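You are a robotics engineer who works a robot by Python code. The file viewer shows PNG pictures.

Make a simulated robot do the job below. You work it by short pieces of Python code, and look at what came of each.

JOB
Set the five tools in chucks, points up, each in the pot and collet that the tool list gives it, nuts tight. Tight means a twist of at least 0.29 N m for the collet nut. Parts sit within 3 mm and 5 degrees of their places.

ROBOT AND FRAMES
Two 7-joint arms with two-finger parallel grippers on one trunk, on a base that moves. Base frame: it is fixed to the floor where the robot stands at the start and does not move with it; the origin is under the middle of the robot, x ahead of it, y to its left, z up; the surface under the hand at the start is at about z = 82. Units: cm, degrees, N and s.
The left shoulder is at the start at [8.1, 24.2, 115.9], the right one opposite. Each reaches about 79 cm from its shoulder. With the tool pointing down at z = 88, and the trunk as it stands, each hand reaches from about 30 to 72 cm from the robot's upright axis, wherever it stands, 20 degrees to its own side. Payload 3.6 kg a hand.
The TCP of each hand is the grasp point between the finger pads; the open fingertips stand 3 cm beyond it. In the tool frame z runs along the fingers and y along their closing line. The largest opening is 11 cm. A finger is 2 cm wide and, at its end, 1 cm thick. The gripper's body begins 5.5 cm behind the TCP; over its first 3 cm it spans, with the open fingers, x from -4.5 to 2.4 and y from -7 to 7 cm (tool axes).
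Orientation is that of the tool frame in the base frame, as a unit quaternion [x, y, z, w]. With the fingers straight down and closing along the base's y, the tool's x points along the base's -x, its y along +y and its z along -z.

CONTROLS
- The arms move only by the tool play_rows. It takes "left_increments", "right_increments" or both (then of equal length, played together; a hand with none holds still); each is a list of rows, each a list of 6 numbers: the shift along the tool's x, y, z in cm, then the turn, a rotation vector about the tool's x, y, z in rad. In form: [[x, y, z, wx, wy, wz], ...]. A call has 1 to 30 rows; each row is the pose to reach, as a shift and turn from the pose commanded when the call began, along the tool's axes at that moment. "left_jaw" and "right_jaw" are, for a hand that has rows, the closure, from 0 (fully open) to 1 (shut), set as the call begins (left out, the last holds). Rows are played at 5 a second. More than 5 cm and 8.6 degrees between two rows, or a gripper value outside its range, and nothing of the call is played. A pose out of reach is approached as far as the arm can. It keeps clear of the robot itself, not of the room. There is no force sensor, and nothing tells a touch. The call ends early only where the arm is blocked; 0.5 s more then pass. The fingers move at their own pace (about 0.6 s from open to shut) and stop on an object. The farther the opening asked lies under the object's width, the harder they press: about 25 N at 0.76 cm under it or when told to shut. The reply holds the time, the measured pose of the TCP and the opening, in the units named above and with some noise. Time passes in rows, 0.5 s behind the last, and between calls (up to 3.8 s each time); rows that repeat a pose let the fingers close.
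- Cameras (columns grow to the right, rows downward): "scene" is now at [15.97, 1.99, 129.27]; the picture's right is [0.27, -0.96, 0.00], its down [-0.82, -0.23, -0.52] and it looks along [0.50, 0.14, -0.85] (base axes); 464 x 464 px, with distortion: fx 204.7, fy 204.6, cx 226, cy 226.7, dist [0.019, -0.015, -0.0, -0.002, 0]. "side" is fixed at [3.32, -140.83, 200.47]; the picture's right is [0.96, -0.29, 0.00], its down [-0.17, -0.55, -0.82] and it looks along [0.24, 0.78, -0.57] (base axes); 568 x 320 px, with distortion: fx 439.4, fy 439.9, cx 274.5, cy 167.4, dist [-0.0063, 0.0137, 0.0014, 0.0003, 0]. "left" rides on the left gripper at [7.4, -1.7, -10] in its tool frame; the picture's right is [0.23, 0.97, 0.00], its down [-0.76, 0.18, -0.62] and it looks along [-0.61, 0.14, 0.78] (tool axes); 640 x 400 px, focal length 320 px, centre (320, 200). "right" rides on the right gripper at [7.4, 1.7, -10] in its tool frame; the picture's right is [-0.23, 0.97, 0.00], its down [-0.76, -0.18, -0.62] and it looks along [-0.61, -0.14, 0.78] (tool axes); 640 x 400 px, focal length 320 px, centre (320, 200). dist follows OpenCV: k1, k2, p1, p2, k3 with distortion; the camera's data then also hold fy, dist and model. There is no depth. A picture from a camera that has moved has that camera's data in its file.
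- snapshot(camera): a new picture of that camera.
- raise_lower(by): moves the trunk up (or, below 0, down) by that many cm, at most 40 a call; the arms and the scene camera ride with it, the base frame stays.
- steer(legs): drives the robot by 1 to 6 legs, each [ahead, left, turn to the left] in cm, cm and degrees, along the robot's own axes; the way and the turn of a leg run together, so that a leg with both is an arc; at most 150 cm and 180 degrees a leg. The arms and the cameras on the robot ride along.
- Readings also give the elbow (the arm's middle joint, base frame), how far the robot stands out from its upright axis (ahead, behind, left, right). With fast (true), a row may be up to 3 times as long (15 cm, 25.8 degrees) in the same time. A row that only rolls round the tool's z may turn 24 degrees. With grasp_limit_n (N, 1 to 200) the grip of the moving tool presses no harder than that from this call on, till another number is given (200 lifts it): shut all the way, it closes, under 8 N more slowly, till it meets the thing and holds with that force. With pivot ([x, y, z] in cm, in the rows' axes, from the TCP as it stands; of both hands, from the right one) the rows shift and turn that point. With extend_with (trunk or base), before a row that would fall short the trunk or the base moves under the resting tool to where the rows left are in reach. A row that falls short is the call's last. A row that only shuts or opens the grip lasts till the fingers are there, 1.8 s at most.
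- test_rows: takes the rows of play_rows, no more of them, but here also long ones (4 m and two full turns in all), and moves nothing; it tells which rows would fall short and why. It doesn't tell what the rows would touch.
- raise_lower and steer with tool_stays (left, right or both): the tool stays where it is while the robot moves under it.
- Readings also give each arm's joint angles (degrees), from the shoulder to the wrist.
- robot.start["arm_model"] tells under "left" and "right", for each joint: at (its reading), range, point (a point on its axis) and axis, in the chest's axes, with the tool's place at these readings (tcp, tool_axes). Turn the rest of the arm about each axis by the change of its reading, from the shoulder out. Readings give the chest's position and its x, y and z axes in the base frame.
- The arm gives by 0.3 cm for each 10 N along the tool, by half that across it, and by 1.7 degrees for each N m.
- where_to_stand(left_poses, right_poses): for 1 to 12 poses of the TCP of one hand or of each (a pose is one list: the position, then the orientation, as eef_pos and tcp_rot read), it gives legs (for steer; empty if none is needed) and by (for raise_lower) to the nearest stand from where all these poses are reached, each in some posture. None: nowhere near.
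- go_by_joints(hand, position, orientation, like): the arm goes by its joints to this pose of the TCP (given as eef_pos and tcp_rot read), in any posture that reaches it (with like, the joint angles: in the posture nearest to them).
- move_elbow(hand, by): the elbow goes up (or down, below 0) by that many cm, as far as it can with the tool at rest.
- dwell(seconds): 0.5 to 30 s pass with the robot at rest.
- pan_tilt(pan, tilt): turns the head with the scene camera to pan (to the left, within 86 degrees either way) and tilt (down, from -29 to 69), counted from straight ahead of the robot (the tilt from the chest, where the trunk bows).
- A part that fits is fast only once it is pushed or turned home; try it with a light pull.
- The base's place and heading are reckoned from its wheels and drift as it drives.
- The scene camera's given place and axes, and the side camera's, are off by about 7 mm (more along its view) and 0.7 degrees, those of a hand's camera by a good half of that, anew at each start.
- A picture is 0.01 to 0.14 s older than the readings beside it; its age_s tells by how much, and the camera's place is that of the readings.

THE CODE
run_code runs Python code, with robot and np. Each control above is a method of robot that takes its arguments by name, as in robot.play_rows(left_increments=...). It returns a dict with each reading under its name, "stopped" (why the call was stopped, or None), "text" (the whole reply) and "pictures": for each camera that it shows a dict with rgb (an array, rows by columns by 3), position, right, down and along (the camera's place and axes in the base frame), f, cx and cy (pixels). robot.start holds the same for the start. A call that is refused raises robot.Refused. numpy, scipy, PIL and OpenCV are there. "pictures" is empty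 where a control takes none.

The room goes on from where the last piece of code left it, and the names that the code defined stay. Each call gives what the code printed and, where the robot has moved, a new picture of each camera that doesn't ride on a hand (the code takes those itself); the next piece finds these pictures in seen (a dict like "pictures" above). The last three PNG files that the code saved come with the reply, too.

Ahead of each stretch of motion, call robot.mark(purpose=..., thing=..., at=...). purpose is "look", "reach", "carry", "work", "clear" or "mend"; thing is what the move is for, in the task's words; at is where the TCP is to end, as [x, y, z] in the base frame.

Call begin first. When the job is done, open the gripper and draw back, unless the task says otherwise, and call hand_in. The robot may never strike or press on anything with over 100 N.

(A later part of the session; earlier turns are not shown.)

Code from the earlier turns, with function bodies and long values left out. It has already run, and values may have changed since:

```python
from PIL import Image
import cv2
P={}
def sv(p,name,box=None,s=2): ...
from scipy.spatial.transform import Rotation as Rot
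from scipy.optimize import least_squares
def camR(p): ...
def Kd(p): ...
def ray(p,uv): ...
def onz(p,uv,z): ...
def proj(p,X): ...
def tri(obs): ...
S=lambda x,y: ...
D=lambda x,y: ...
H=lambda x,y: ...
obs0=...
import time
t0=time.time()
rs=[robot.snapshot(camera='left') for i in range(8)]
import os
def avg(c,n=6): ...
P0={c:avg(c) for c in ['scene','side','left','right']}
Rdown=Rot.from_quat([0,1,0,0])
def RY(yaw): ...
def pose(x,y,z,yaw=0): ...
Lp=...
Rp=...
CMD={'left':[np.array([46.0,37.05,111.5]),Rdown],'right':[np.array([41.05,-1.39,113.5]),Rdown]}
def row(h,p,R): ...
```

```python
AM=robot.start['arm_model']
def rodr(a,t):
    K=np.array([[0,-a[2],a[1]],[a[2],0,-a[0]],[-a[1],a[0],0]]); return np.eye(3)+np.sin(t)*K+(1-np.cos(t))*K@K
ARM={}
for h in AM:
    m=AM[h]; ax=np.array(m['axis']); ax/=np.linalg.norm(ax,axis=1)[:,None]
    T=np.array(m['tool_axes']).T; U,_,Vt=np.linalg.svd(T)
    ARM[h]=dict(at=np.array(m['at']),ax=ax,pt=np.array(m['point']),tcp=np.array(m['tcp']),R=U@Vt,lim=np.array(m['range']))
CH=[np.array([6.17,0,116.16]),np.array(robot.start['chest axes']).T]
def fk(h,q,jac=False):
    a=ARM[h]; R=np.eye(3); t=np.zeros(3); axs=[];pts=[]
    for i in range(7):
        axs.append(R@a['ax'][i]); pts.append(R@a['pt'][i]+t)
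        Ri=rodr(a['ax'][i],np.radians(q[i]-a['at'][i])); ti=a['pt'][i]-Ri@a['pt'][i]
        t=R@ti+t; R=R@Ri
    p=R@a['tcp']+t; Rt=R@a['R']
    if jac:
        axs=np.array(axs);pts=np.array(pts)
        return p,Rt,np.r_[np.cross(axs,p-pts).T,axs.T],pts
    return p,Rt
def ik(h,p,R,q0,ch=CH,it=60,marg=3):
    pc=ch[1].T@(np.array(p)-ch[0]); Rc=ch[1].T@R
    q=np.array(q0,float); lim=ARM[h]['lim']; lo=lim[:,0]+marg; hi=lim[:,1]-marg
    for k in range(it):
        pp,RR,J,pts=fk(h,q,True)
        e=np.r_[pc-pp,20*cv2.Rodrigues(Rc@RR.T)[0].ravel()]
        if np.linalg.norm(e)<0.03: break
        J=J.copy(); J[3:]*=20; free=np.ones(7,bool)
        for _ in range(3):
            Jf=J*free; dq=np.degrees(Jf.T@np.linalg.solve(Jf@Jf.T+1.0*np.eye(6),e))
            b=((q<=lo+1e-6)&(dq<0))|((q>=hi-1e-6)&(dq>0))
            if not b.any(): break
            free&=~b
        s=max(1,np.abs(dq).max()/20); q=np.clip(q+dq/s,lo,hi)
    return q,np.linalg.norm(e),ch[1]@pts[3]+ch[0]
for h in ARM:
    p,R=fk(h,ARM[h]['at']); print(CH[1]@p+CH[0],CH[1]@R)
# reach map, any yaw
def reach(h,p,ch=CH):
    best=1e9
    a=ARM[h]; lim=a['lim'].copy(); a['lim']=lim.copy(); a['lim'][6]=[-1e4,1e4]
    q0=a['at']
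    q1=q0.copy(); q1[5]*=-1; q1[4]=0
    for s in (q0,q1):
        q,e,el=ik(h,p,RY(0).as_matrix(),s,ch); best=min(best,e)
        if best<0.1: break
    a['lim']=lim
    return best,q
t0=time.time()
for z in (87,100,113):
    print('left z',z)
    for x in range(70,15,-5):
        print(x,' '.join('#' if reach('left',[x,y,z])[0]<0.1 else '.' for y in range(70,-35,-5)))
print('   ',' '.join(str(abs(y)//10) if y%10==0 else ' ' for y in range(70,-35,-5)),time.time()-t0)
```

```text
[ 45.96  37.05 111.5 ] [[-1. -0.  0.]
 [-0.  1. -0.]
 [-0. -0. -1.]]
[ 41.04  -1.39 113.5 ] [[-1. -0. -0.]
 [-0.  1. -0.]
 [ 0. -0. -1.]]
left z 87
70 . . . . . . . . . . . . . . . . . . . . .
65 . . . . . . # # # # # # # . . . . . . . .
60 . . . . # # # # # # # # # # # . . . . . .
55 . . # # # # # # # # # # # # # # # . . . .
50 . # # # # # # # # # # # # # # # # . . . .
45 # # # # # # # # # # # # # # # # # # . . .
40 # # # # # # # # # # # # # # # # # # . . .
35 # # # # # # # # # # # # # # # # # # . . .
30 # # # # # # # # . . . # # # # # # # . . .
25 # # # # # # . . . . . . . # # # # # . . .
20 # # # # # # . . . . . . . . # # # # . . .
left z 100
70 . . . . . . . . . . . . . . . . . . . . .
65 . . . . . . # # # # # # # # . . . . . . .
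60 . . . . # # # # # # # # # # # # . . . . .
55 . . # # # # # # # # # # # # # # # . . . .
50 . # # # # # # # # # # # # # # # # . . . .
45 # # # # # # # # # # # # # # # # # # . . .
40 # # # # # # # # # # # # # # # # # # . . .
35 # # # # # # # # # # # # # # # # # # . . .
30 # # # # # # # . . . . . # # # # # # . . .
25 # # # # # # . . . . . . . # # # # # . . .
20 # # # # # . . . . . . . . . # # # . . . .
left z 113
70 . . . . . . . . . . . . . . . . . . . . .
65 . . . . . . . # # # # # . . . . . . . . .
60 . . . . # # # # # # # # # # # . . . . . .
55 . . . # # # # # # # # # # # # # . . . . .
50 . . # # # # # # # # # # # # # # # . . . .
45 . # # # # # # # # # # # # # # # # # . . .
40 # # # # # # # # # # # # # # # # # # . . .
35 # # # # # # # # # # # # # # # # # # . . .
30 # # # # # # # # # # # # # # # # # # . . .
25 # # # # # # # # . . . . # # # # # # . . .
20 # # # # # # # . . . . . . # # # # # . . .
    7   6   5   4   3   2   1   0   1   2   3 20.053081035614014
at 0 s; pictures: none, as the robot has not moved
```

```python
from scipy.ndimage import map_coordinates, gaussian_filter, gaussian_filter1d
from PIL import ImageDraw
# ---------- coarse bundle adjustment on clicked points
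cams=['scene','side','left','right']; sig={'scene':(0.6,0.6),'side':(0.6,0.6),'left':(0.3,0.35),'right':(0.3,0.35)}
def corr(p,d):
    q=dict(p); R=camR(p); q['position']=np.array(p['position'])+R@d[:3]; R2=R@Rot.from_rotvec(np.radians(d[3:6])).as_matrix()
    q['right'],q['down'],q['along']=R2.T; return q
names=[k for k in obs0 if k!='c3']
X0=np.array([tri([(P[c],uv) for c,uv in obs0[k].items()])[0] for k in names])
def res(v):
    d=v[:24].reshape(4,6); X=v[24:].reshape(-1,3); out=[]
    for i,c in enumerate(cams):
        q=corr(P[c],d[i]); idx=[j for j,k in enumerate(names) if c in obs0[k]]
        out.append(((proj(q,X[idx])-np.array([obs0[names[j]][c] for j in idx]))/0.4).ravel())
        out.append(d[i,:3]/sig[c][0]); out.append(d[i,3:]/sig[c][1])
    for grp in (['blue','white','yellow','green','red'],['nA','nB','nC','nD','nE'],['c1','c2','c4','c5'],['drillb','tapb','spotb','millb','reamerb']):
        z=X[[names.index(k) for k in grp],2]; out.append((z-z.mean())/0.03)
    return np.concatenate(out)
sol=least_squares(res,np.r_[np.zeros(24),X0.ravel()],loss='soft_l1')
DC={c:sol.x[6*i:6*i+6] for i,c in enumerate(cams)}; print(DC)
XC={k:x for k,x in zip(names,sol.x[24:].reshape(-1,3))}
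for k in names: print(k,XC[k],[np.round(proj(corr(P[c],DC[c]),XC[k])-uv,1) for c,uv in obs0[k].items()])
sc=corr(P0['scene'],DC['scene'])
for n,uv in zip('12345',[S(364,459),S(471,473),S(581,492),S(693,513),S(812,533)]): print(n,onz(sc,uv,XC['p5'][2]))
print('table edge',onz(sc,[S(0,605),S(700,740),S(1390,872)],82.3))
print('card top',tri([(corr(P0['side'],DC['side']),D(1362,560)),(sc,S(1400,68))]))
```

```text
{'scene': array([-0.59, -0.  , -0.16,  0.27,  0.38, -0.86]), 'side': array([ 0.05,  0.24,  0.13, -0.23, -0.2 ,  0.15]), 'left': array([ 0.14, -0.08, -0.12, -0.04,  0.19,  0.42]), 'right': array([-0.15,  0.22,  0.17,  0.14,  0.01,  0.25])}
blue [68.02 38.91 86.26] [array([-0.,  0.]), array([-0.1,  0.3]), array([0. , 0.1])]
white [51.57  2.67 86.25] [array([ 0.2, -0.1]), array([-0.1,  0. ]), array([ 0., -0.])]
yellow [ 32.51 -28.12  86.25] [array([-0.4, -0.3]), array([-0. ,  0.1]), array([-0.2,  0. ])]
green [ 40.11 -32.28  86.26] [array([ 0.1, -0. ]), array([0.1, 0.1]), array([ 0.1, -0.1])]
red [ 47.9  -41.14  86.25] [array([-0.1, -0.1]), array([-0.,  0.]), array([-0.1,  0.1])]
nA [54.3  45.06 84.56] [array([0.2, 0.1]), array([0.1, 0. ])]
nB [69.79 29.24 84.56] [array([0. , 0.2]), array([-0.5, -0.1]), array([-0. ,  0.2])]
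nC [49.96 21.05 84.55] [array([ 0. , -0.3]), array([-0.,  0.]), array([-0. , -0.2]), array([0.1, 0.1])]
nD [64.31  9.8  84.56] [array([0.1, 0.8]), array([-0.6, -0.1]), array([ 0.1, -0. ]), array([-0. ,  0.3])]
nE [ 61.26 -44.18  84.56] [array([0.2, 0.5]), array([ 0.2, -0. ]), array([ 0.2, -0. ])]
p5 [39.17 -1.2  90.34] [array([-0.1,  0.1]), array([ 0. , -0.1]), array([-0.1,  0. ])]
c4 [40.89 48.84 96.35] [array([-0.3, -0.3]), array([-0. , -0.1]), array([-0.1, -0. ])]
c5 [40.23 55.53 96.36] [array([-0.1,  0.4]), array([0.2, 0.3]), array([-0. ,  0.1])]
c1 [34.06 44.89 96.35] [array([-0. ,  0.1]), array([ 0.2, -0. ])]
c2 [33.39 51.62 96.35] [array([0. , 0.1]), array([ 0.1, -0.2])]
drill [ 53.89 -11.7   94.8 ] [array([-0.2, -0.9]), array([0.2, 0. ]), array([-0.1, -0.2])]
tap [ 54.29 -15.89  93.61] [array([ 0.5, -0.3]), array([0.1, 0. ]), array([ 0.1, -0.3])]
spot [ 54.58 -20.    92.22] [array([-0. , -0.1]), array([-0.1,  0.1])]
mill [ 54.98 -24.23  93.2 ] [array([0. , 0.1]), array([ 0.1, -0.1])]
reamer [ 55.23 -28.4   94.92] [array([1. , 0.5]), array([-0.5,  0. ]), array([0.4, 0.2])]
drillb [ 53.8  -11.73  85.62] [array([-0.2,  0.3]), array([ 0.2, -0.1]), array([-0. ,  0.1])]
tapb [ 54.19 -15.87  85.62] [array([-0.1, -0.1]), array([ 0.1, -0.3]), array([-0.1, -0.1])]
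spotb [ 54.46 -20.14  85.62] [array([ 0. , -0.1]), array([-0.1,  0. ])]
millb [ 54.94 -24.33  85.62] [array([ 0. , -0.1]), array([-0.1,  0. ])]
reamerb [ 55.42 -28.52  85.62] [array([-0.1, -0. ]), array([-0. ,  0.3])]
cardBL [63.28  1.62 82.39] [array([-0.2,  0.1]), array([ 0.2, -0.4]), array([-0.1, -0. ])]
plate [45.03 42.17 82.78] [array([ 0.2, -0.2]), array([ 0.1, -0.1])]
1 [35.73 33.07 90.34]
2 [36.89 24.7  90.34]
3 [37.69 16.09 90.34]
4 [38.34  7.53 90.34]
5 [39.2  -1.22 90.34]
table edge [[ 18.85  59.28  82.3 ]
 [ 24.69   2.91  82.3 ]
 [ 29.41 -44.25  82.3 ]]
card top (array([ 83.  , -37.45, 107.7 ]), [array([ 0.5, -1.2]), array([-0.3,  2.2])])
at 0 s; pictures: none, as the robot has not moved
```

```python
from scipy.spatial.transform import Slerp
CMD={'left':[np.array([45.97,37.05,111.5]),Rdown],'right':[np.array([41.05,-1.39,113.5]),Rdown]}
YAW={'left':0.,'right':0.}
LOG=[]; LAST={}
def tiltR(yaw,tilt=0): return RY(yaw)*Rot.from_euler('y',tilt,degrees=True)
TILT={'left':0.,'right':0.}
def path(h,wps,v=4.0,w=8.0,blend=3.0,vend=1.0,n=None):
    """wps: (x,y,z,yaw[,tilt]); returns list of 5-vectors, corners rounded, eased"""
    pts=[np.r_[CMD[h][0],YAW[h],TILT[h]]]
    for q in wps:
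        q=list(q)
        if len(q)==3: q.append(pts[-1][3])
        if len(q)==4: q.append(pts[-1][4])
        pts.append(np.array(q,float))
    def L(d): return max(np.linalg.norm(d[:3])/v,np.hypot(d[3],d[4])/w)
    dense=[pts[0]]
    for i in range(1,len(pts)):
        if i<len(pts)-1:
            a,b,c=pts[i-1:i+2]; l1=np.linalg.norm((b-a)[:3]); l2=np.linalg.norm((c-b)[:3])
            f1=min(.5,blend/max(l1,1e-6)); f2=min(.5,blend/max(l2,1e-6))
            s=b+(a-b)*f1; e=b+(c-b)*f2
            for t in np.linspace(0,1,12): dense.append((1-t)**2*s+2*t*(1-t)*b+t*t*e)
        else: dense.append(pts[i])
    dense=np.array(dense); s=np.r_[0,np.cumsum([L(d)+1e-9 for d in np.diff(dense,axis=0)])]
    T=s[-1]
    N=n or max(1,int(np.ceil(T+1.0))) 
    if T<0.3 and not n: N=1
    st=np.ones(N)
    if N>=3: st[0]=.55; st[-1]=.45*vend
    u=np.cumsum(st)/st.sum()*T
    return [np.array([np.interp(x,s,dense[:,k]) for k in range(5)]) for x in u]
def rows_of(h,ps): return [row(h,q[:3],tiltR(q[3],q[4])) for q in ps]
def report(r,h):
    p=np.array(r[h+'_eef_pos']); R=Rot.from_quat(r[h+'_tcp_rot']); e=(R*CMD[h][1].inv()).as_rotvec(degrees=True)
    print(f"t={r['t']} {h} cmd={CMD[h][0]} yaw={YAW[h]:.1f} dpos={p-CMD[h][0]} drot={e} w={r[h+'_width']} q={r[h+'_joint angles']} stop={r['stopped']}")
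    return p-CMD[h][0],e
def play(h,ps,jaw=None,lim=None,quiet=False,**kw):
    global LAST
    for i in range(0,len(ps),30):
        seg=ps[i:i+30]; a={h+'_increments':rows_of(h,seg)}
        if jaw is not None: a[h+'_jaw']=float(jaw)
        if lim is not None: a['grasp_limit_n']=lim
        r=robot.play_rows(**a,**kw); LAST=r
        q=seg[-1]; CMD[h]=[q[:3].copy(),tiltR(q[3],q[4])]; YAW[h]=q[3]; TILT[h]=q[4]
        LOG.append((h,q.copy(),{k:v for k,v in r.items() if k!='pictures'}))
        if not quiet: report(r,h)
        if r['stopped']: print(r['text']); raise RuntimeError('stopped')
    return r
def test(h,ps,k=None):
    if len(ps)>30: 
        idx=np.unique(np.round(np.linspace(0,len(ps)-1,30)).astype(int)); ps=[ps[i] for i in idx]
    t=robot.test_rows(**{h+'_increments':rows_of(h,ps)})['text']; return t
def mv(h,wps,jaw=None,lim=None,**kw):
    ps=path(h,wps,**kw); t=test(h,ps)
    if 'every row is in reach' not in t: raise RuntimeError(t)
    return play(h,ps,jaw,lim)
def jw(wd): return 1-wd/11.0
PICS=[]
def look(h,n=5,tag=''):
    p=avg(h,n); p['cmd']=(CMD[h][0].copy(),CMD[h][1]) if h in CMD else None
    p['read']={k:v for k,v in LAST.items() if k!='pictures'}; p['tag']=tag; p['id']=len(PICS); p['stand']=STAND; PICS.append(p)
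    if h in CMD:
        s=-1 if h=='left' else 1
        print('pic',p['id'],'cam-cmd',CMD[h][1].inv().apply(p['position']-CMD[h][0])-np.array([7.4,1.7*s,-10]))
    return p
STAND=0; LAST=robot.start
for c in ['scene','side','left','right']: look(c,tag='start')
for yaw in (-84,96):
    print(yaw,test('left',path('left',[(34.06,44.9,106,yaw),(34.06,44.9,95.5),(34.06,44.9,106),(39.2,-1.2+18,106)])))
robot.mark(purpose='reach',thing='chuck for pot 5',at=[34.06,44.9,95.5])
r=mv('left',[(34.06,44.9,105,-84)],jaw=jw(6.5))
print(r['text']); print(r['pictures'].keys())
p=look('left'); sv(p,'a.png')
```

```text
pic 2 cam-cmd [-0.2   0.04  0.08]
pic 3 cam-cmd [-0.   -0.01 -0.03]
-84 every row is in reach
96 left hand would fall short: row 23, 24 (row 23: joint 2, 7 at its end (1 is at the shoulder); short by 0.7 cm and 0.0 degrees; another posture of the arm reaches the last pose; with extend_with the robot looks for a place from which the rows are in reach)
t=2.9 left cmd=[ 34.06  44.9  105.  ] yaw=-84.0 dpos=[ 0.18  0.16 -0.07] drot=[-0.08 -0.09 -0.16] w=6.58 q=[97.8, 95.2, -72.1, 122.0, 145.6, -129.8, -9.6] stop=None
t: 2.9
left_eef_pos: [34.24, 45.06, 104.93]
left_tcp_rot: [0.67, 0.742, 0.0, 0.001]
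left_width: 6.58
left_joint angles: [97.8, 95.2, -72.1, 122.0, 145.6, -129.8, -9.6]
left_elbow: [8.03, 55.52, 117.0]
right_eef_pos: [41.19, -1.35, 113.53]
right_tcp_rot: [0.0, 1.0, 0.0, 0.0]
right_width: 11.01
right_joint angles: [131.7, 15.2, -96.2, 99.0, -93.1, 106.7, -132.3]
right_elbow: [34.42, -29.64, 132.08]
left joints allow a turn about the tool's z of: [160.0, -180.0]
trunk travel left (down, up): [-27.5, 48.8]
robot x, y, heading: [-0.04, -0.19, -0.1]
stands out: [47.1, 27.3, 61.9, 35.1]
chest position: [6.13, -0.01, 116.27]
chest axes: [[0.9854, -0.0001, -0.1701], [0.0, 1.0, -0.0002], [0.1701, 0.0002, 0.9854]]
head pan, tilt: [15.7, 58.6]
dict_keys([])
pic 4 cam-cmd [-0.06  0.21  0.17]
at 3 s; pictures: scene, side, a.png
```

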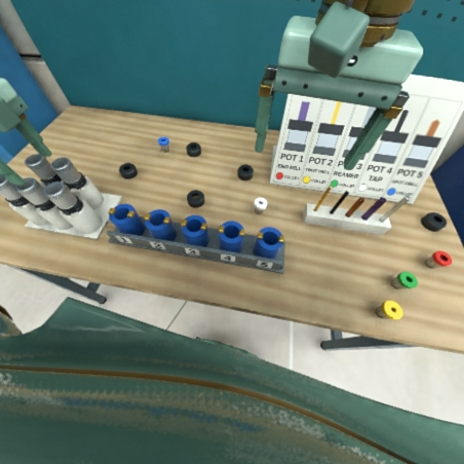

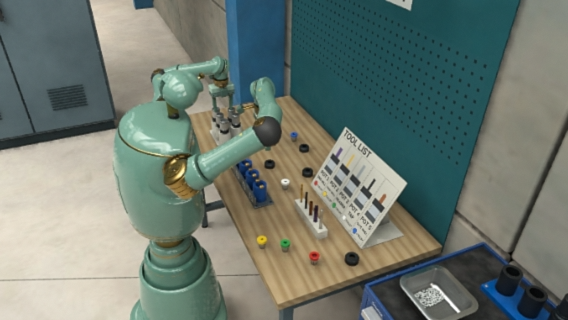

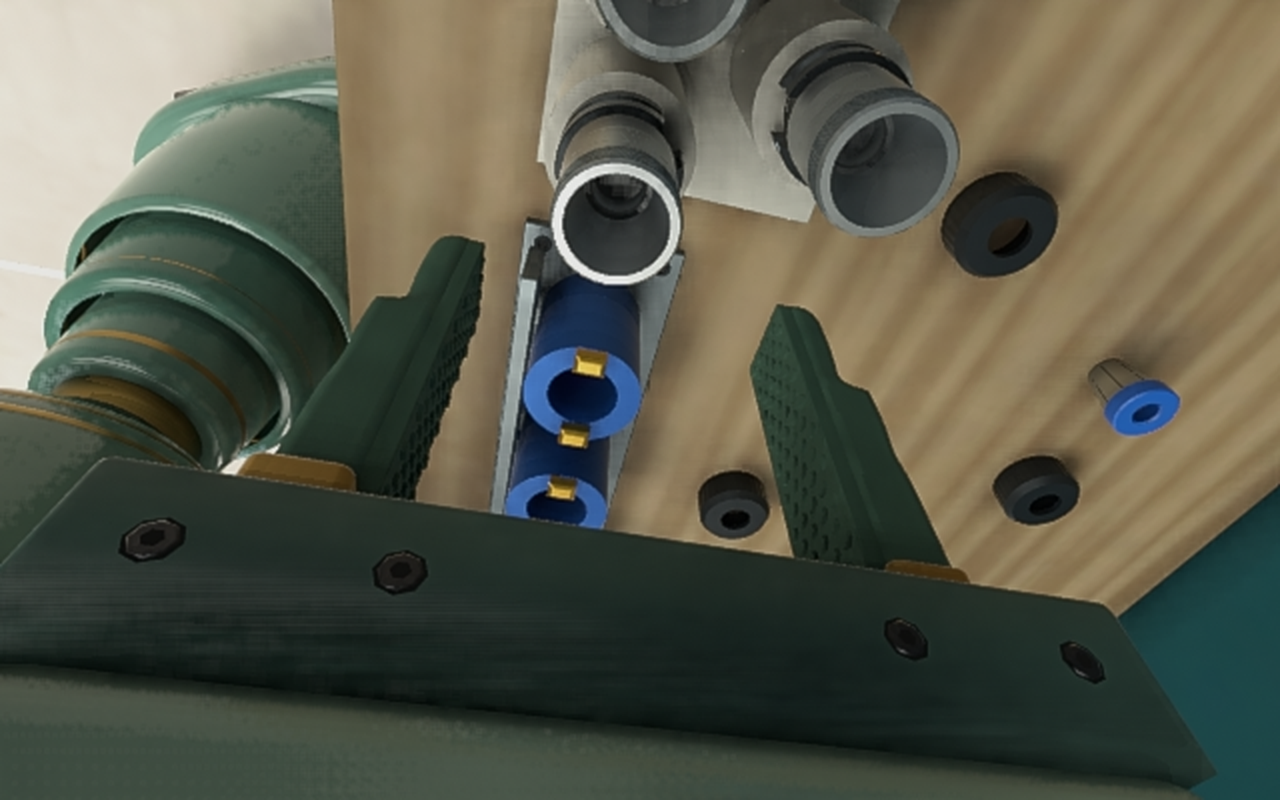

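```python
def zoom(p,c,hw=50,s=6,curves=(),pts=(),gam=1.0,hh=None):
    hh=hh or hw
    c=np.round(c).astype(int); x0,y0=c[0]-hw,c[1]-hh
    a=p['rgb']
    if gam!=1: a=(255*(a/255.)**gam).astype(np.uint8)
    im=Image.fromarray(a).crop((x0,y0,x0+2*hw,y0+2*hh)).resize((2*hw*s,2*hh*s),Image.BICUBIC)
    d=ImageDraw.Draw(im); f=lambda u:((u[0]-x0+.5)*s,(u[1]-y0+.5)*s)
    for cv in curves:
        col=(255,0,0)
        if isinstance(cv,tuple): cv,col=cv
        for u in np.atleast_2d(cv): x,y=f(u); d.ellipse((x-.8,y-.8,x+.8,y+.8),fill=col)
    for u in pts: x,y=f(u); d.line((x-5,y,x+5,y),fill=(0,255,0)); d.line((x,y-5,x,y+5),fill=(0,255,0))
    for t in range((x0+9)//10*10,x0+2*hw,10): x=(t-x0+.5)*s; d.line((x,0,x,5),fill=(255,255,0)); d.text((x+2,4),str(t),fill=(255,255,0)) if t%20==0 else None
    for t in range((y0+9)//10*10,y0+2*hh,10): y=(t-y0+.5)*s; d.line((0,y,5,y),fill=(255,255,0)); d.text((6,y-5),str(t),fill=(255,255,0)) if t%20==0 else None
    return im
def sheet(ims,name,cols=3):
    w=max(i.width for i in ims); h=max(i.height for i in ims); rws=(len(ims)+cols-1)//cols
    S_=Image.new('RGB',(w*min(cols,len(ims)),h*rws))
    for k,i in enumerate(ims): S_.paste(i,(k%cols*w,k//cols*h))
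    S_.save(name)
p=PICS[4]
zoom(p,(370,75),120,6,gam=.7,hh=75).save('a.png')
zoom(p,(310,190),130,6,gam=.7,hh=85).save('b.png')
```

```text
at 3 s; pictures: a.png, b.png
```

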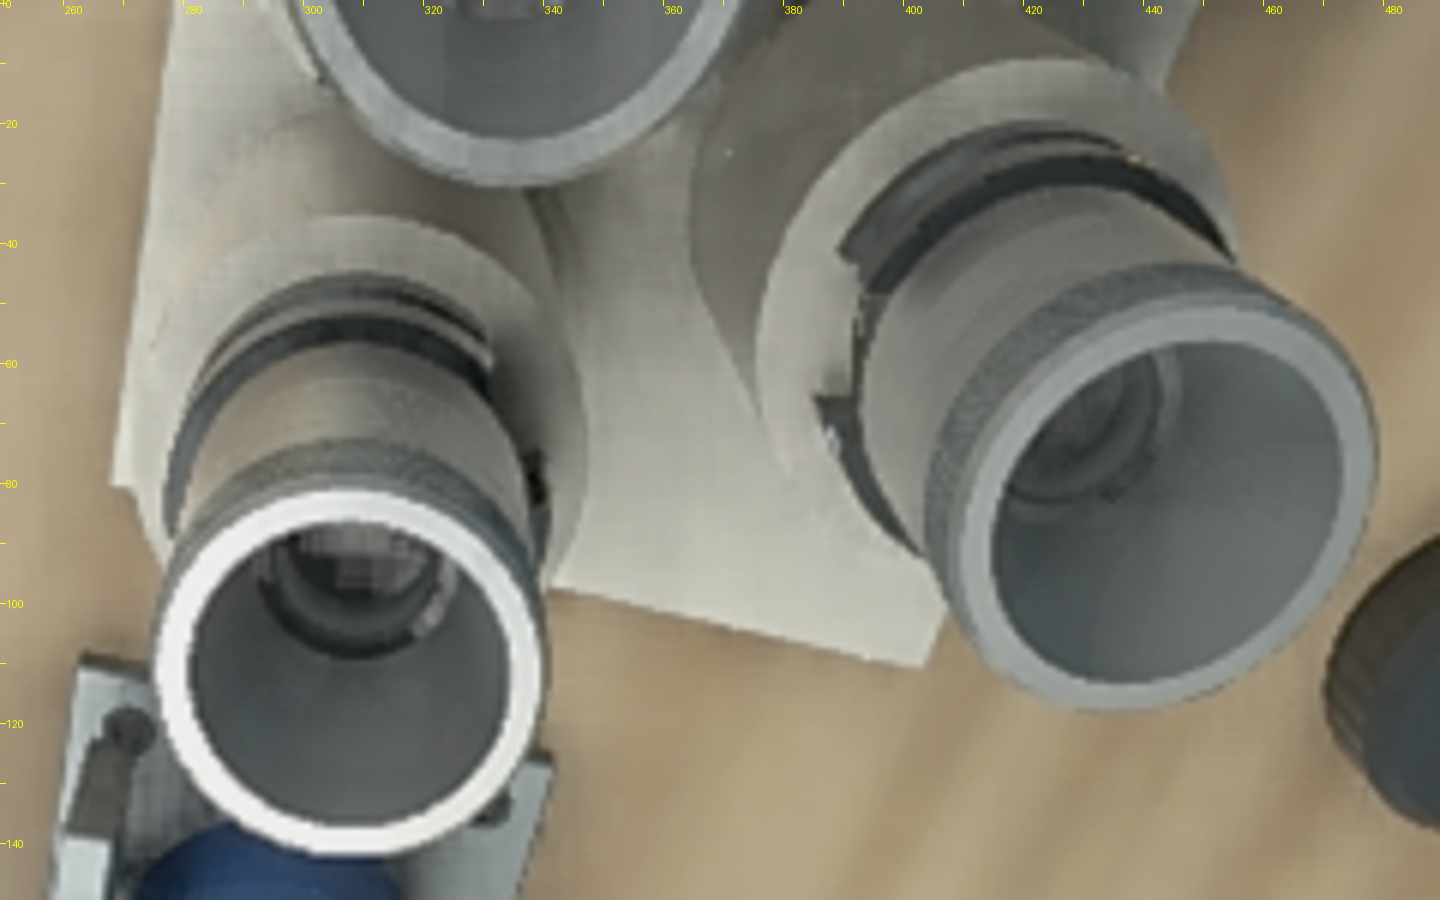

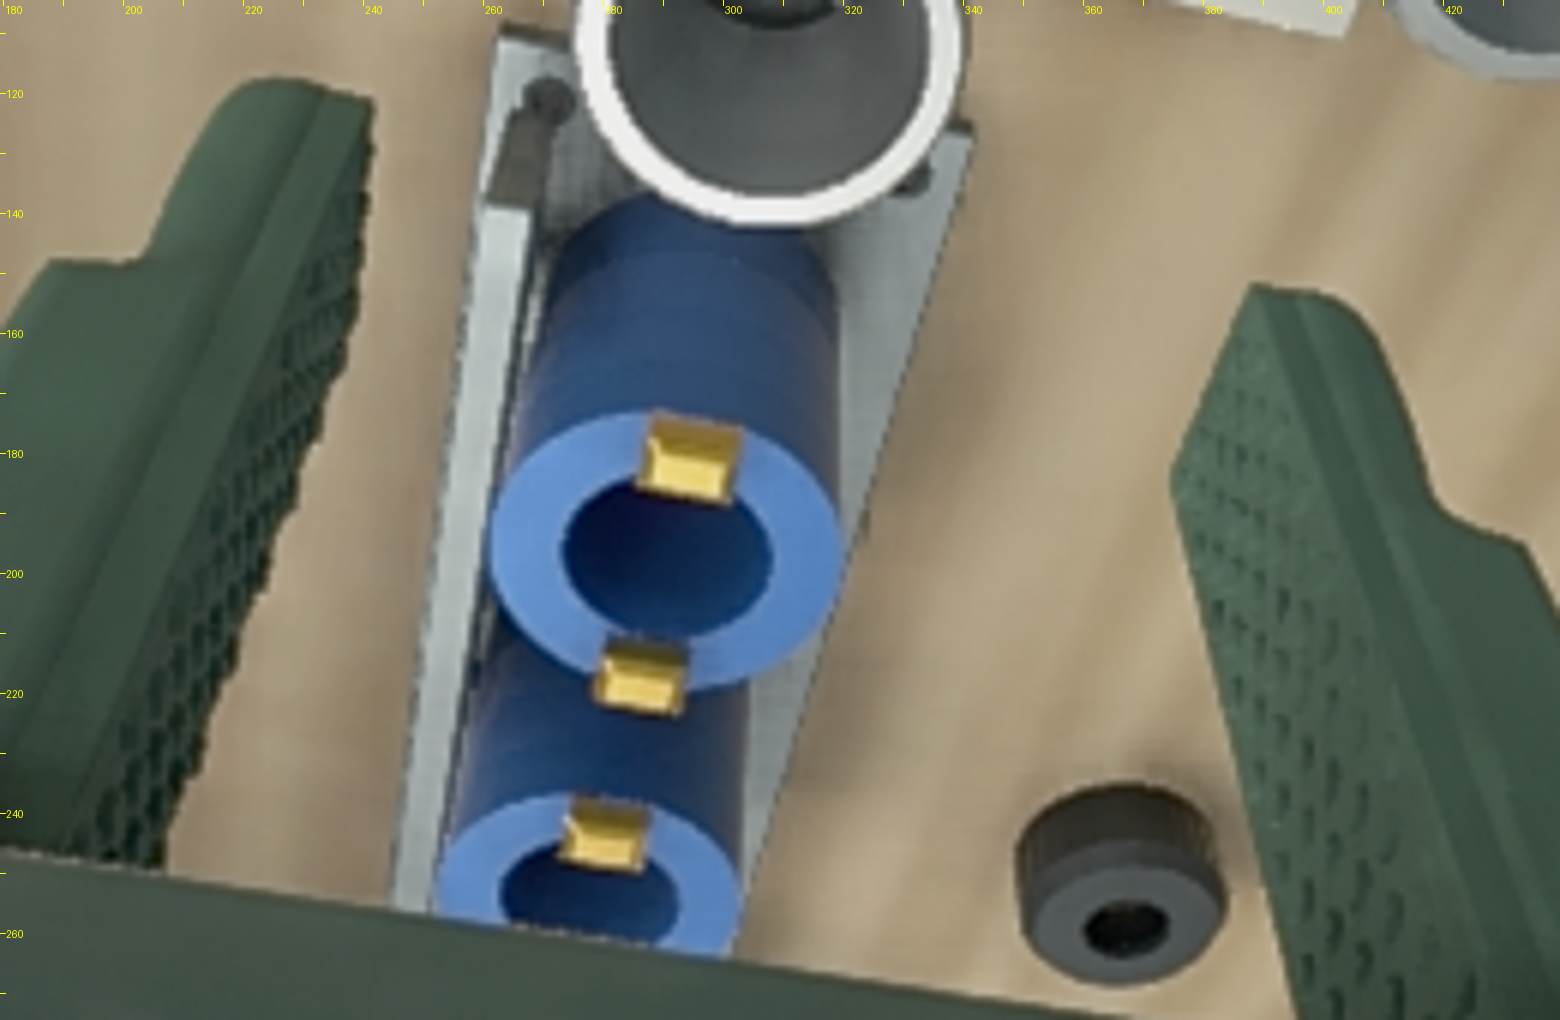

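```python
DP={}   # per picture corrections (base frame shift, rotation deg)
def cam(p,dc=None,dp=None):
    q=corr(p,DC[p['cam']] if dc is None else dc)
    dp=DP.get(p['id']) if dp is None else dp
    if dp is not None:
        q['position']=q['position']+dp[:3]; R=Rot.from_rotvec(np.radians(dp[3:])).as_matrix()@np.array([q['right'],q['down'],q['along']]).T
        q['right'],q['down'],q['along']=R.T
    return q
def circ(c,r,th=None):
    if th is None: th=np.radians(np.arange(0,360,4.))
    return np.array(c)+r*np.c_[np.cos(th),np.sin(th),0*th]
def palm_ok(p,uv):
    if p['cam']=='left': return uv[:,1]<222+0.14*uv[:,0]-3
    if p['cam']=='right': return uv[:,1]<222+0.14*(640-uv[:,0])-11
    return np.ones(len(uv),bool)
def edgepts(p,q,c,r,search=2.5,arc=None,step=3.,minG=4,pol=0):
    if 'f32' not in p: p['f32']=gaussian_filter(p['rgb'].astype(np.float32),(0.5,0.5,0))
    th=np.radians(np.arange(0,360,step) if arc is None else np.concatenate([np.arange(a,b,step) for a,b in arc]))
    u=proj(q,circ(c,r,th)); t=proj(q,circ(c,r,th+.01))-u; t/=np.linalg.norm(t,axis=1)[:,None]; n=np.c_[t[:,1],-t[:,0]]
    n*=np.sign(((proj(q,circ(c,r*1.02,th))-u)*n).sum(1))[:,None]
    Hh,W=p['rgb'].shape[:2]; ok=(u[:,0]>4)&(u[:,0]<W-5)&(u[:,1]>4)&(u[:,1]<Hh-5)&palm_ok(p,u); u=u[ok];n=n[ok];t=t[ok]
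    if not len(u): return np.zeros((0,2))
    s=np.arange(-search-.5,search+.51,.25); prof=0
    for o in (-.7,0,.7):
        G=u[:,None]+n[:,None]*s[None,:,None]+o*t[:,None]
        prof=prof+np.stack([map_coordinates(p['f32'][...,k],[G[...,1],G[...,0]],order=1,mode='nearest') for k in range(3)],-1)/3
    g=gaussian_filter1d(prof,1.6,axis=1,order=1,mode='nearest')*4
    gm=np.linalg.norm(g,axis=2) if not pol else pol*g.sum(2)/1.73
    out=[]
    for i in range(len(u)):
        k=np.argmax(gm[i])
        if k<2 or k>len(s)-3 or gm[i,k]<minG: continue
        a,b,cc=gm[i,k-1:k+2]; d=.5*(a-cc)/(a-2*b+cc-1e-9)
        out.append(u[i]+n[i]*(s[k]+d*.25))
    return np.array(out).reshape(-1,2)
def cres(q,uv,c,r):
    X=np.atleast_2d(onz(q,uv,c[2])); d=X[:,:2]-np.array(c[:2]); th=np.arctan2(d[:,1],d[:,0])
    u=np.atleast_2d(proj(q,circ(c,r,th))); t=np.atleast_2d(proj(q,circ(c,r,th+.01)))-u; t/=np.linalg.norm(t,axis=1)[:,None]
    return (uv-u)[:,0]*t[:,1]-(uv-u)[:,1]*t[:,0]
def fitc(p,c,rings,free_r=False,free_z=False,searches=(4,2.5,1.5,1.2),q=None,verbose=True,name=''):
    """rings: list of (r,dz,arc[,pol]) ; returns centre, radii, edge points"""
    q=q or cam(p); c=np.array(c,float); rr=np.array([x[0] for x in rings],float)
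    for s in searches:
        E=[edgepts(p,q,c+[0,0,g[1]],r,s,g[2],pol=g[3] if len(g)>3 else 0) for g,r in zip(rings,rr)]
        def f(v):
            cc=np.r_[v[:2],v[2] if free_z else c[2]]; R_=v[3:] if free_r else rr
            return np.concatenate([cres(q,e,cc+[0,0,g[1]],r) for e,g,r in zip(E,rings,R_) if len(e)]+[(v[2:]-np.r_[c[2],rr])*.01])
        so=least_squares(f,np.r_[c,rr],loss='cauchy',f_scale=max(.25,s/5)); c[:2]=so.x[:2]
        if free_z: c[2]=so.x[2]
        if free_r: rr=so.x[3:]
    E2=[]
    for e,g,r in zip(E,rings,rr):
        E2.append(e[np.abs(cres(q,e,c+[0,0,g[1]],r))<.6] if len(e) else e)
    if verbose: print(name,'pic',p['id'],'c',np.round(c,3).tolist(),'r',np.round(rr,3).tolist(),'n',[len(e) for e in E2],'med',np.round(np.median(np.abs(so.fun)),2))
    return c,rr,E2
def showfit(p,c,rings,rr,E,hw=50,s=4,q=None,gam=.7):
    q=q or cam(p)
    return zoom(p,proj(q,c),hw,s,[(proj(q,circ(c+[0,0,g[1]],r)),(255,0,0)) for g,r in zip(rings,rr)]+[(e,(0,255,0)) for e in E if len(e)],gam=gam)
ims=[]
CHK=[(1.93,0,None),(1.62,0,None)]
POT=[(2.7,0,None),(1.62,0,None)]
for pid,k,c0,rg in [(4,'c1',onz(cam(PICS[4]),(307.5,111),96.35),CHK),(4,'c4',onz(cam(PICS[4]),(443,84),96.35),CHK),(4,'c2',XC['c2'],CHK),(2,'c4',XC['c4'],CHK),(2,'c5',XC['c5'],CHK),(4,'p1',onz(cam(PICS[4]),(291,196),90.3),POT),(4,'p2',onz(cam(PICS[4]),(277.5,254),90.3),POT),(3,'p5',XC['p5'],POT)]:
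    p=PICS[pid]; c,rr,E=fitc(p,c0,rg,free_r=True,searches=(2.5,2,1.5,1.2),name=k); ims.append(showfit(p,c,rg,rr,E,45,4))
sheet(ims,'a.png',4)
ims=[zoom(PICS[2],(185,125),40,6,gam=.7),zoom(PICS[2],(428,180),40,6,gam=.7),zoom(PICS[3],(210,175),40,6,gam=.7),zoom(PICS[3],(458,120),40,6,gam=.7),zoom(PICS[4],(235,140),40,6,gam=.7),zoom(PICS[4],(385,170),40,6,gam=.7)]
sheet(ims,'b.png',3)
```

```text
c1 pic 4 c [33.916, 44.4, 96.35] r [1.944, 1.639] n [120, 120] med 0.09
c4 pic 4 c [40.888, 48.456, 96.35] r [1.928, 1.652] n [109, 120] med 0.1
c2 pic 4 c [33.751, 50.915, 96.354] r [1.426, 1.157] n [15, 16] med 0.17
c4 pic 2 c [40.901, 48.872, 96.348] r [1.947, 1.652] n [72, 120] med 0.14
c5 pic 2 c [40.255, 55.548, 96.359] r [1.956, 1.649] n [72, 120] med 0.14
p1 pic 4 c [35.567, 33.049, 90.3] r [2.877, 1.704] n [103, 97] med 0.11
p2 pic 4 c [36.377, 24.598, 90.3] r [2.869, 1.699] n [62, 63] med 0.13
p5 pic 3 c [39.157, -1.165, 90.335] r [2.879, 1.739] n [62, 75] med 0.11
at 3 s; pictures: a.png, b.png
```

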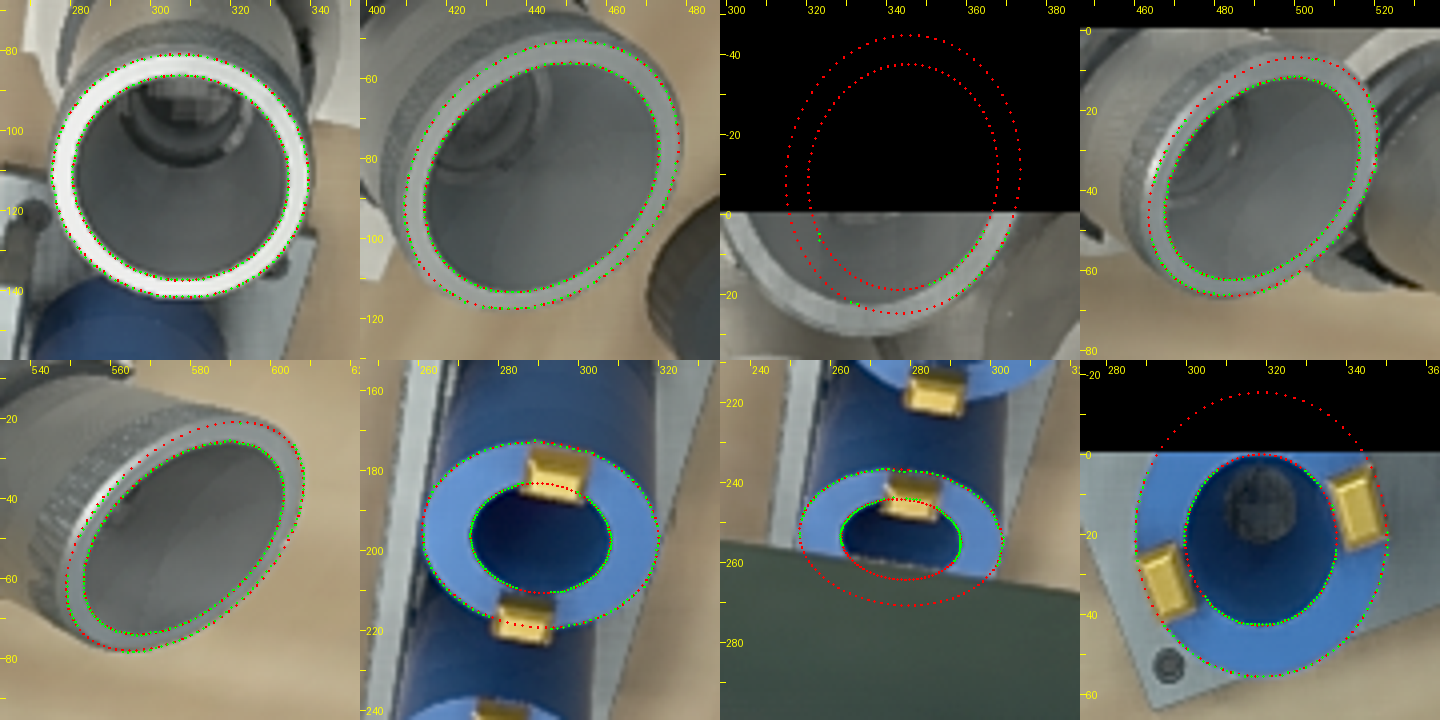

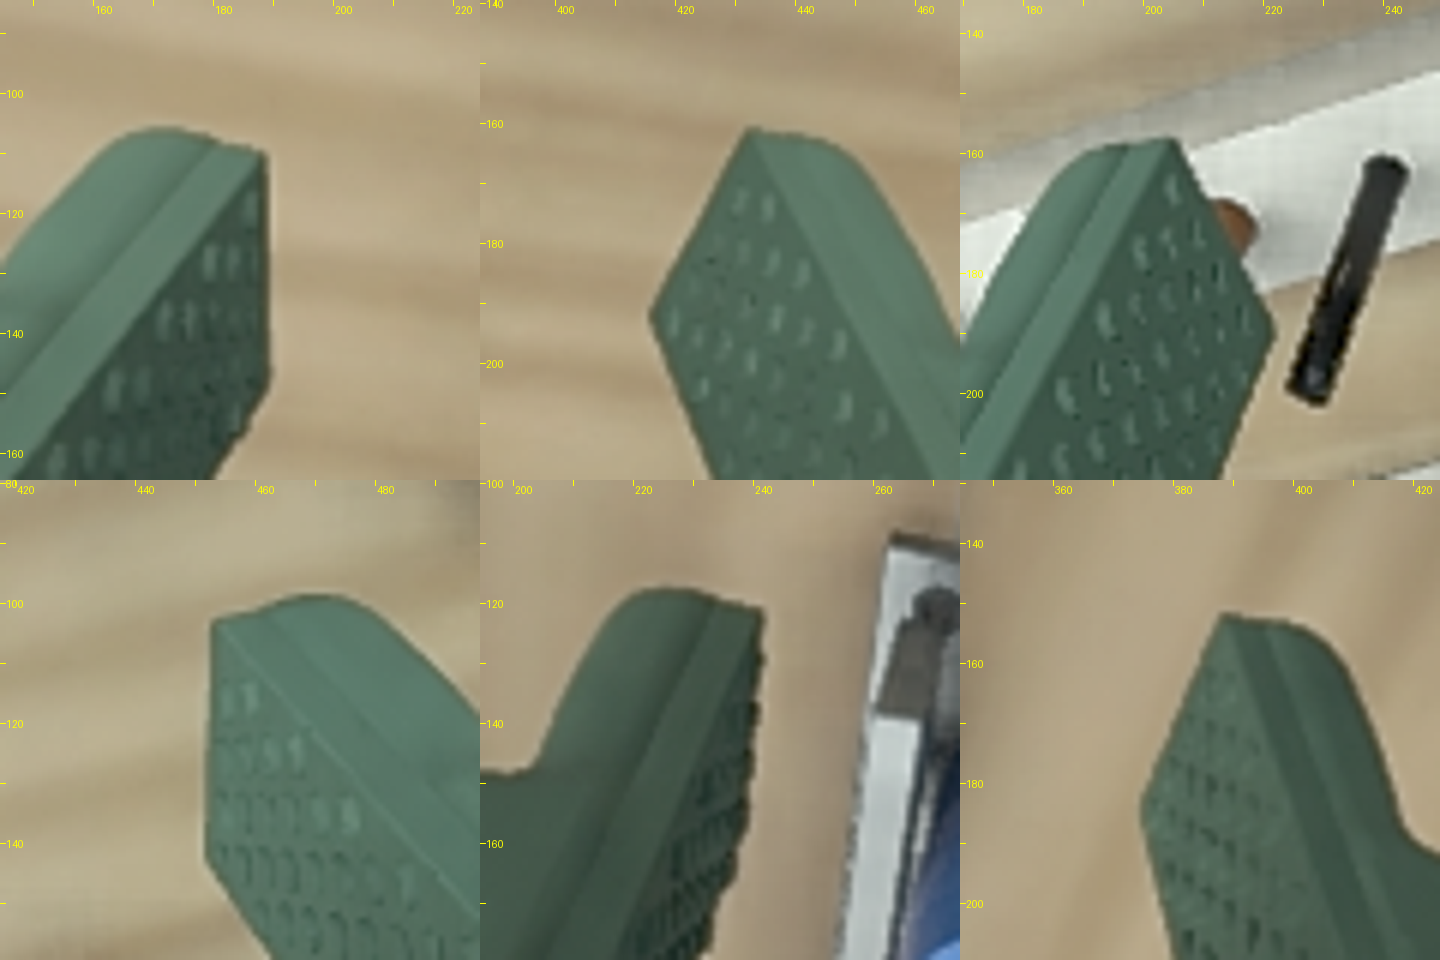

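```python
def mount_given(h):
    ps=[p for p in PICS if p['cam']==h]
    Rs=[];ts=[]
    for p in ps:
        Rt=Rot.from_quat(p['read'][h+'_tcp_rot']); Rs.append((Rt.inv()*Rot.from_matrix(camR(p))).as_quat()); ts.append(Rt.inv().apply(p['position']-np.array(p['read'][h+'_eef_pos'])))
    return np.mean(ts,0),Rot.from_quat(Rs).mean().as_matrix(),np.array(ts),Rot.from_quat(Rs)
MG={}
for h in ('left','right'):
    t,R,ts,Rs=mount_given(h); MG[h]=(t,R); print(h,ts,np.round(R.T,4).tolist(),(Rs*Rot.from_matrix(R).inv()).as_rotvec(degrees=True))
def toolcam(h,dc=None):
    t,R=MG[h]; p=dict(position=t,right=R[:,0],down=R[:,1],along=R[:,2],f=319.8,cx=320.,cy=200.)
    return corr(p,DC[h] if dc is None else dc)
def toolpose(p):
    t,R=MG[p['cam']]; Rt=camR(p)@R.T; return p['position']-Rt@t,Rt
FING=[(2,11.02,1,-1,(188.8,109.8)),(2,11.02,-1,-1,(189.6,147.8)),(2,11.02,1,1,(432.8,160.7)),(2,11.02,-1,1,(415.5,192.2)),
(3,11.01,1,-1,(205.2,157.3)),(3,11.01,-1,-1,(222.3,189.7)),(3,11.01,1,1,(452.8,102.8)),(3,11.01,-1,1,(451.7,142.5)),
(4,6.58,1,-1,(241.8,120.8)),(4,6.58,1,1,(388.2,151.5)),(4,6.58,-1,1,(374.5,183.8))]
for pid,w,sx,sy,uv in FING: print(pid,sx,sy,proj(toolcam(PICS[pid]['cam']),[sx,sy*w/2,3])-uv)
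NUT=[(1.0,0,None)]
ims=[]
for pid,k,uv in [(2,'nA',H(730,250)),(2,'nB',H(459,397)),(2,'nC',H(320,82)),(2,'nD',H(153,279)),(3,'nC',H(1051,132)),(3,'nD',H(860,364)),(3,'nE',H(197,458)),(4,'nA',H(1009,236)),(4,'nB',H(1044,503)),(4,'nC',H(736,520)),(2,'blue',H(592,416)),(4,'blue',H(1147,412)),(3,'white',H(745,238)),(3,'green',H(126,188)),(3,'red',H(96,328))]:
    ims.append(zoom(PICS[pid],uv,35,4,gam=.55))
sheet(ims,'a.png',5)
```

```text
left [[ 7.18 -1.72 -9.98]
 [ 7.18 -1.69 -9.91]] [[0.2264, 0.974, -0.0002], [-0.7627, 0.1771, -0.6221], [-0.6059, 0.1411, 0.783]] [[ 0.    0.06 -0.06]
 [-0.   -0.06  0.06]]
right [[  7.53   1.67 -10.02]] [[-0.2254, 0.9743, -0.0001], [-0.7628, -0.1765, -0.6221], [-0.6061, -0.1402, 0.7829]] [[-0.  0.  0.]]
2 1 -1 [ 4.56 -2.66]
2 -1 -1 [4.5  0.35]
2 1 1 [ 2.43 -3.93]
2 -1 1 [ 2.37 -2.14]
3 1 -1 [-0.03 -0.21]
3 -1 -1 [0.47 0.74]
3 1 1 [-5.9  2. ]
3 -1 1 [-5.29  3.45]
4 1 -1 [ 4.78 -2.74]
4 1 1 [ 2.51 -3.86]
4 -1 1 [ 1.88 -1.51]
at 3 s; pictures: a.png
```

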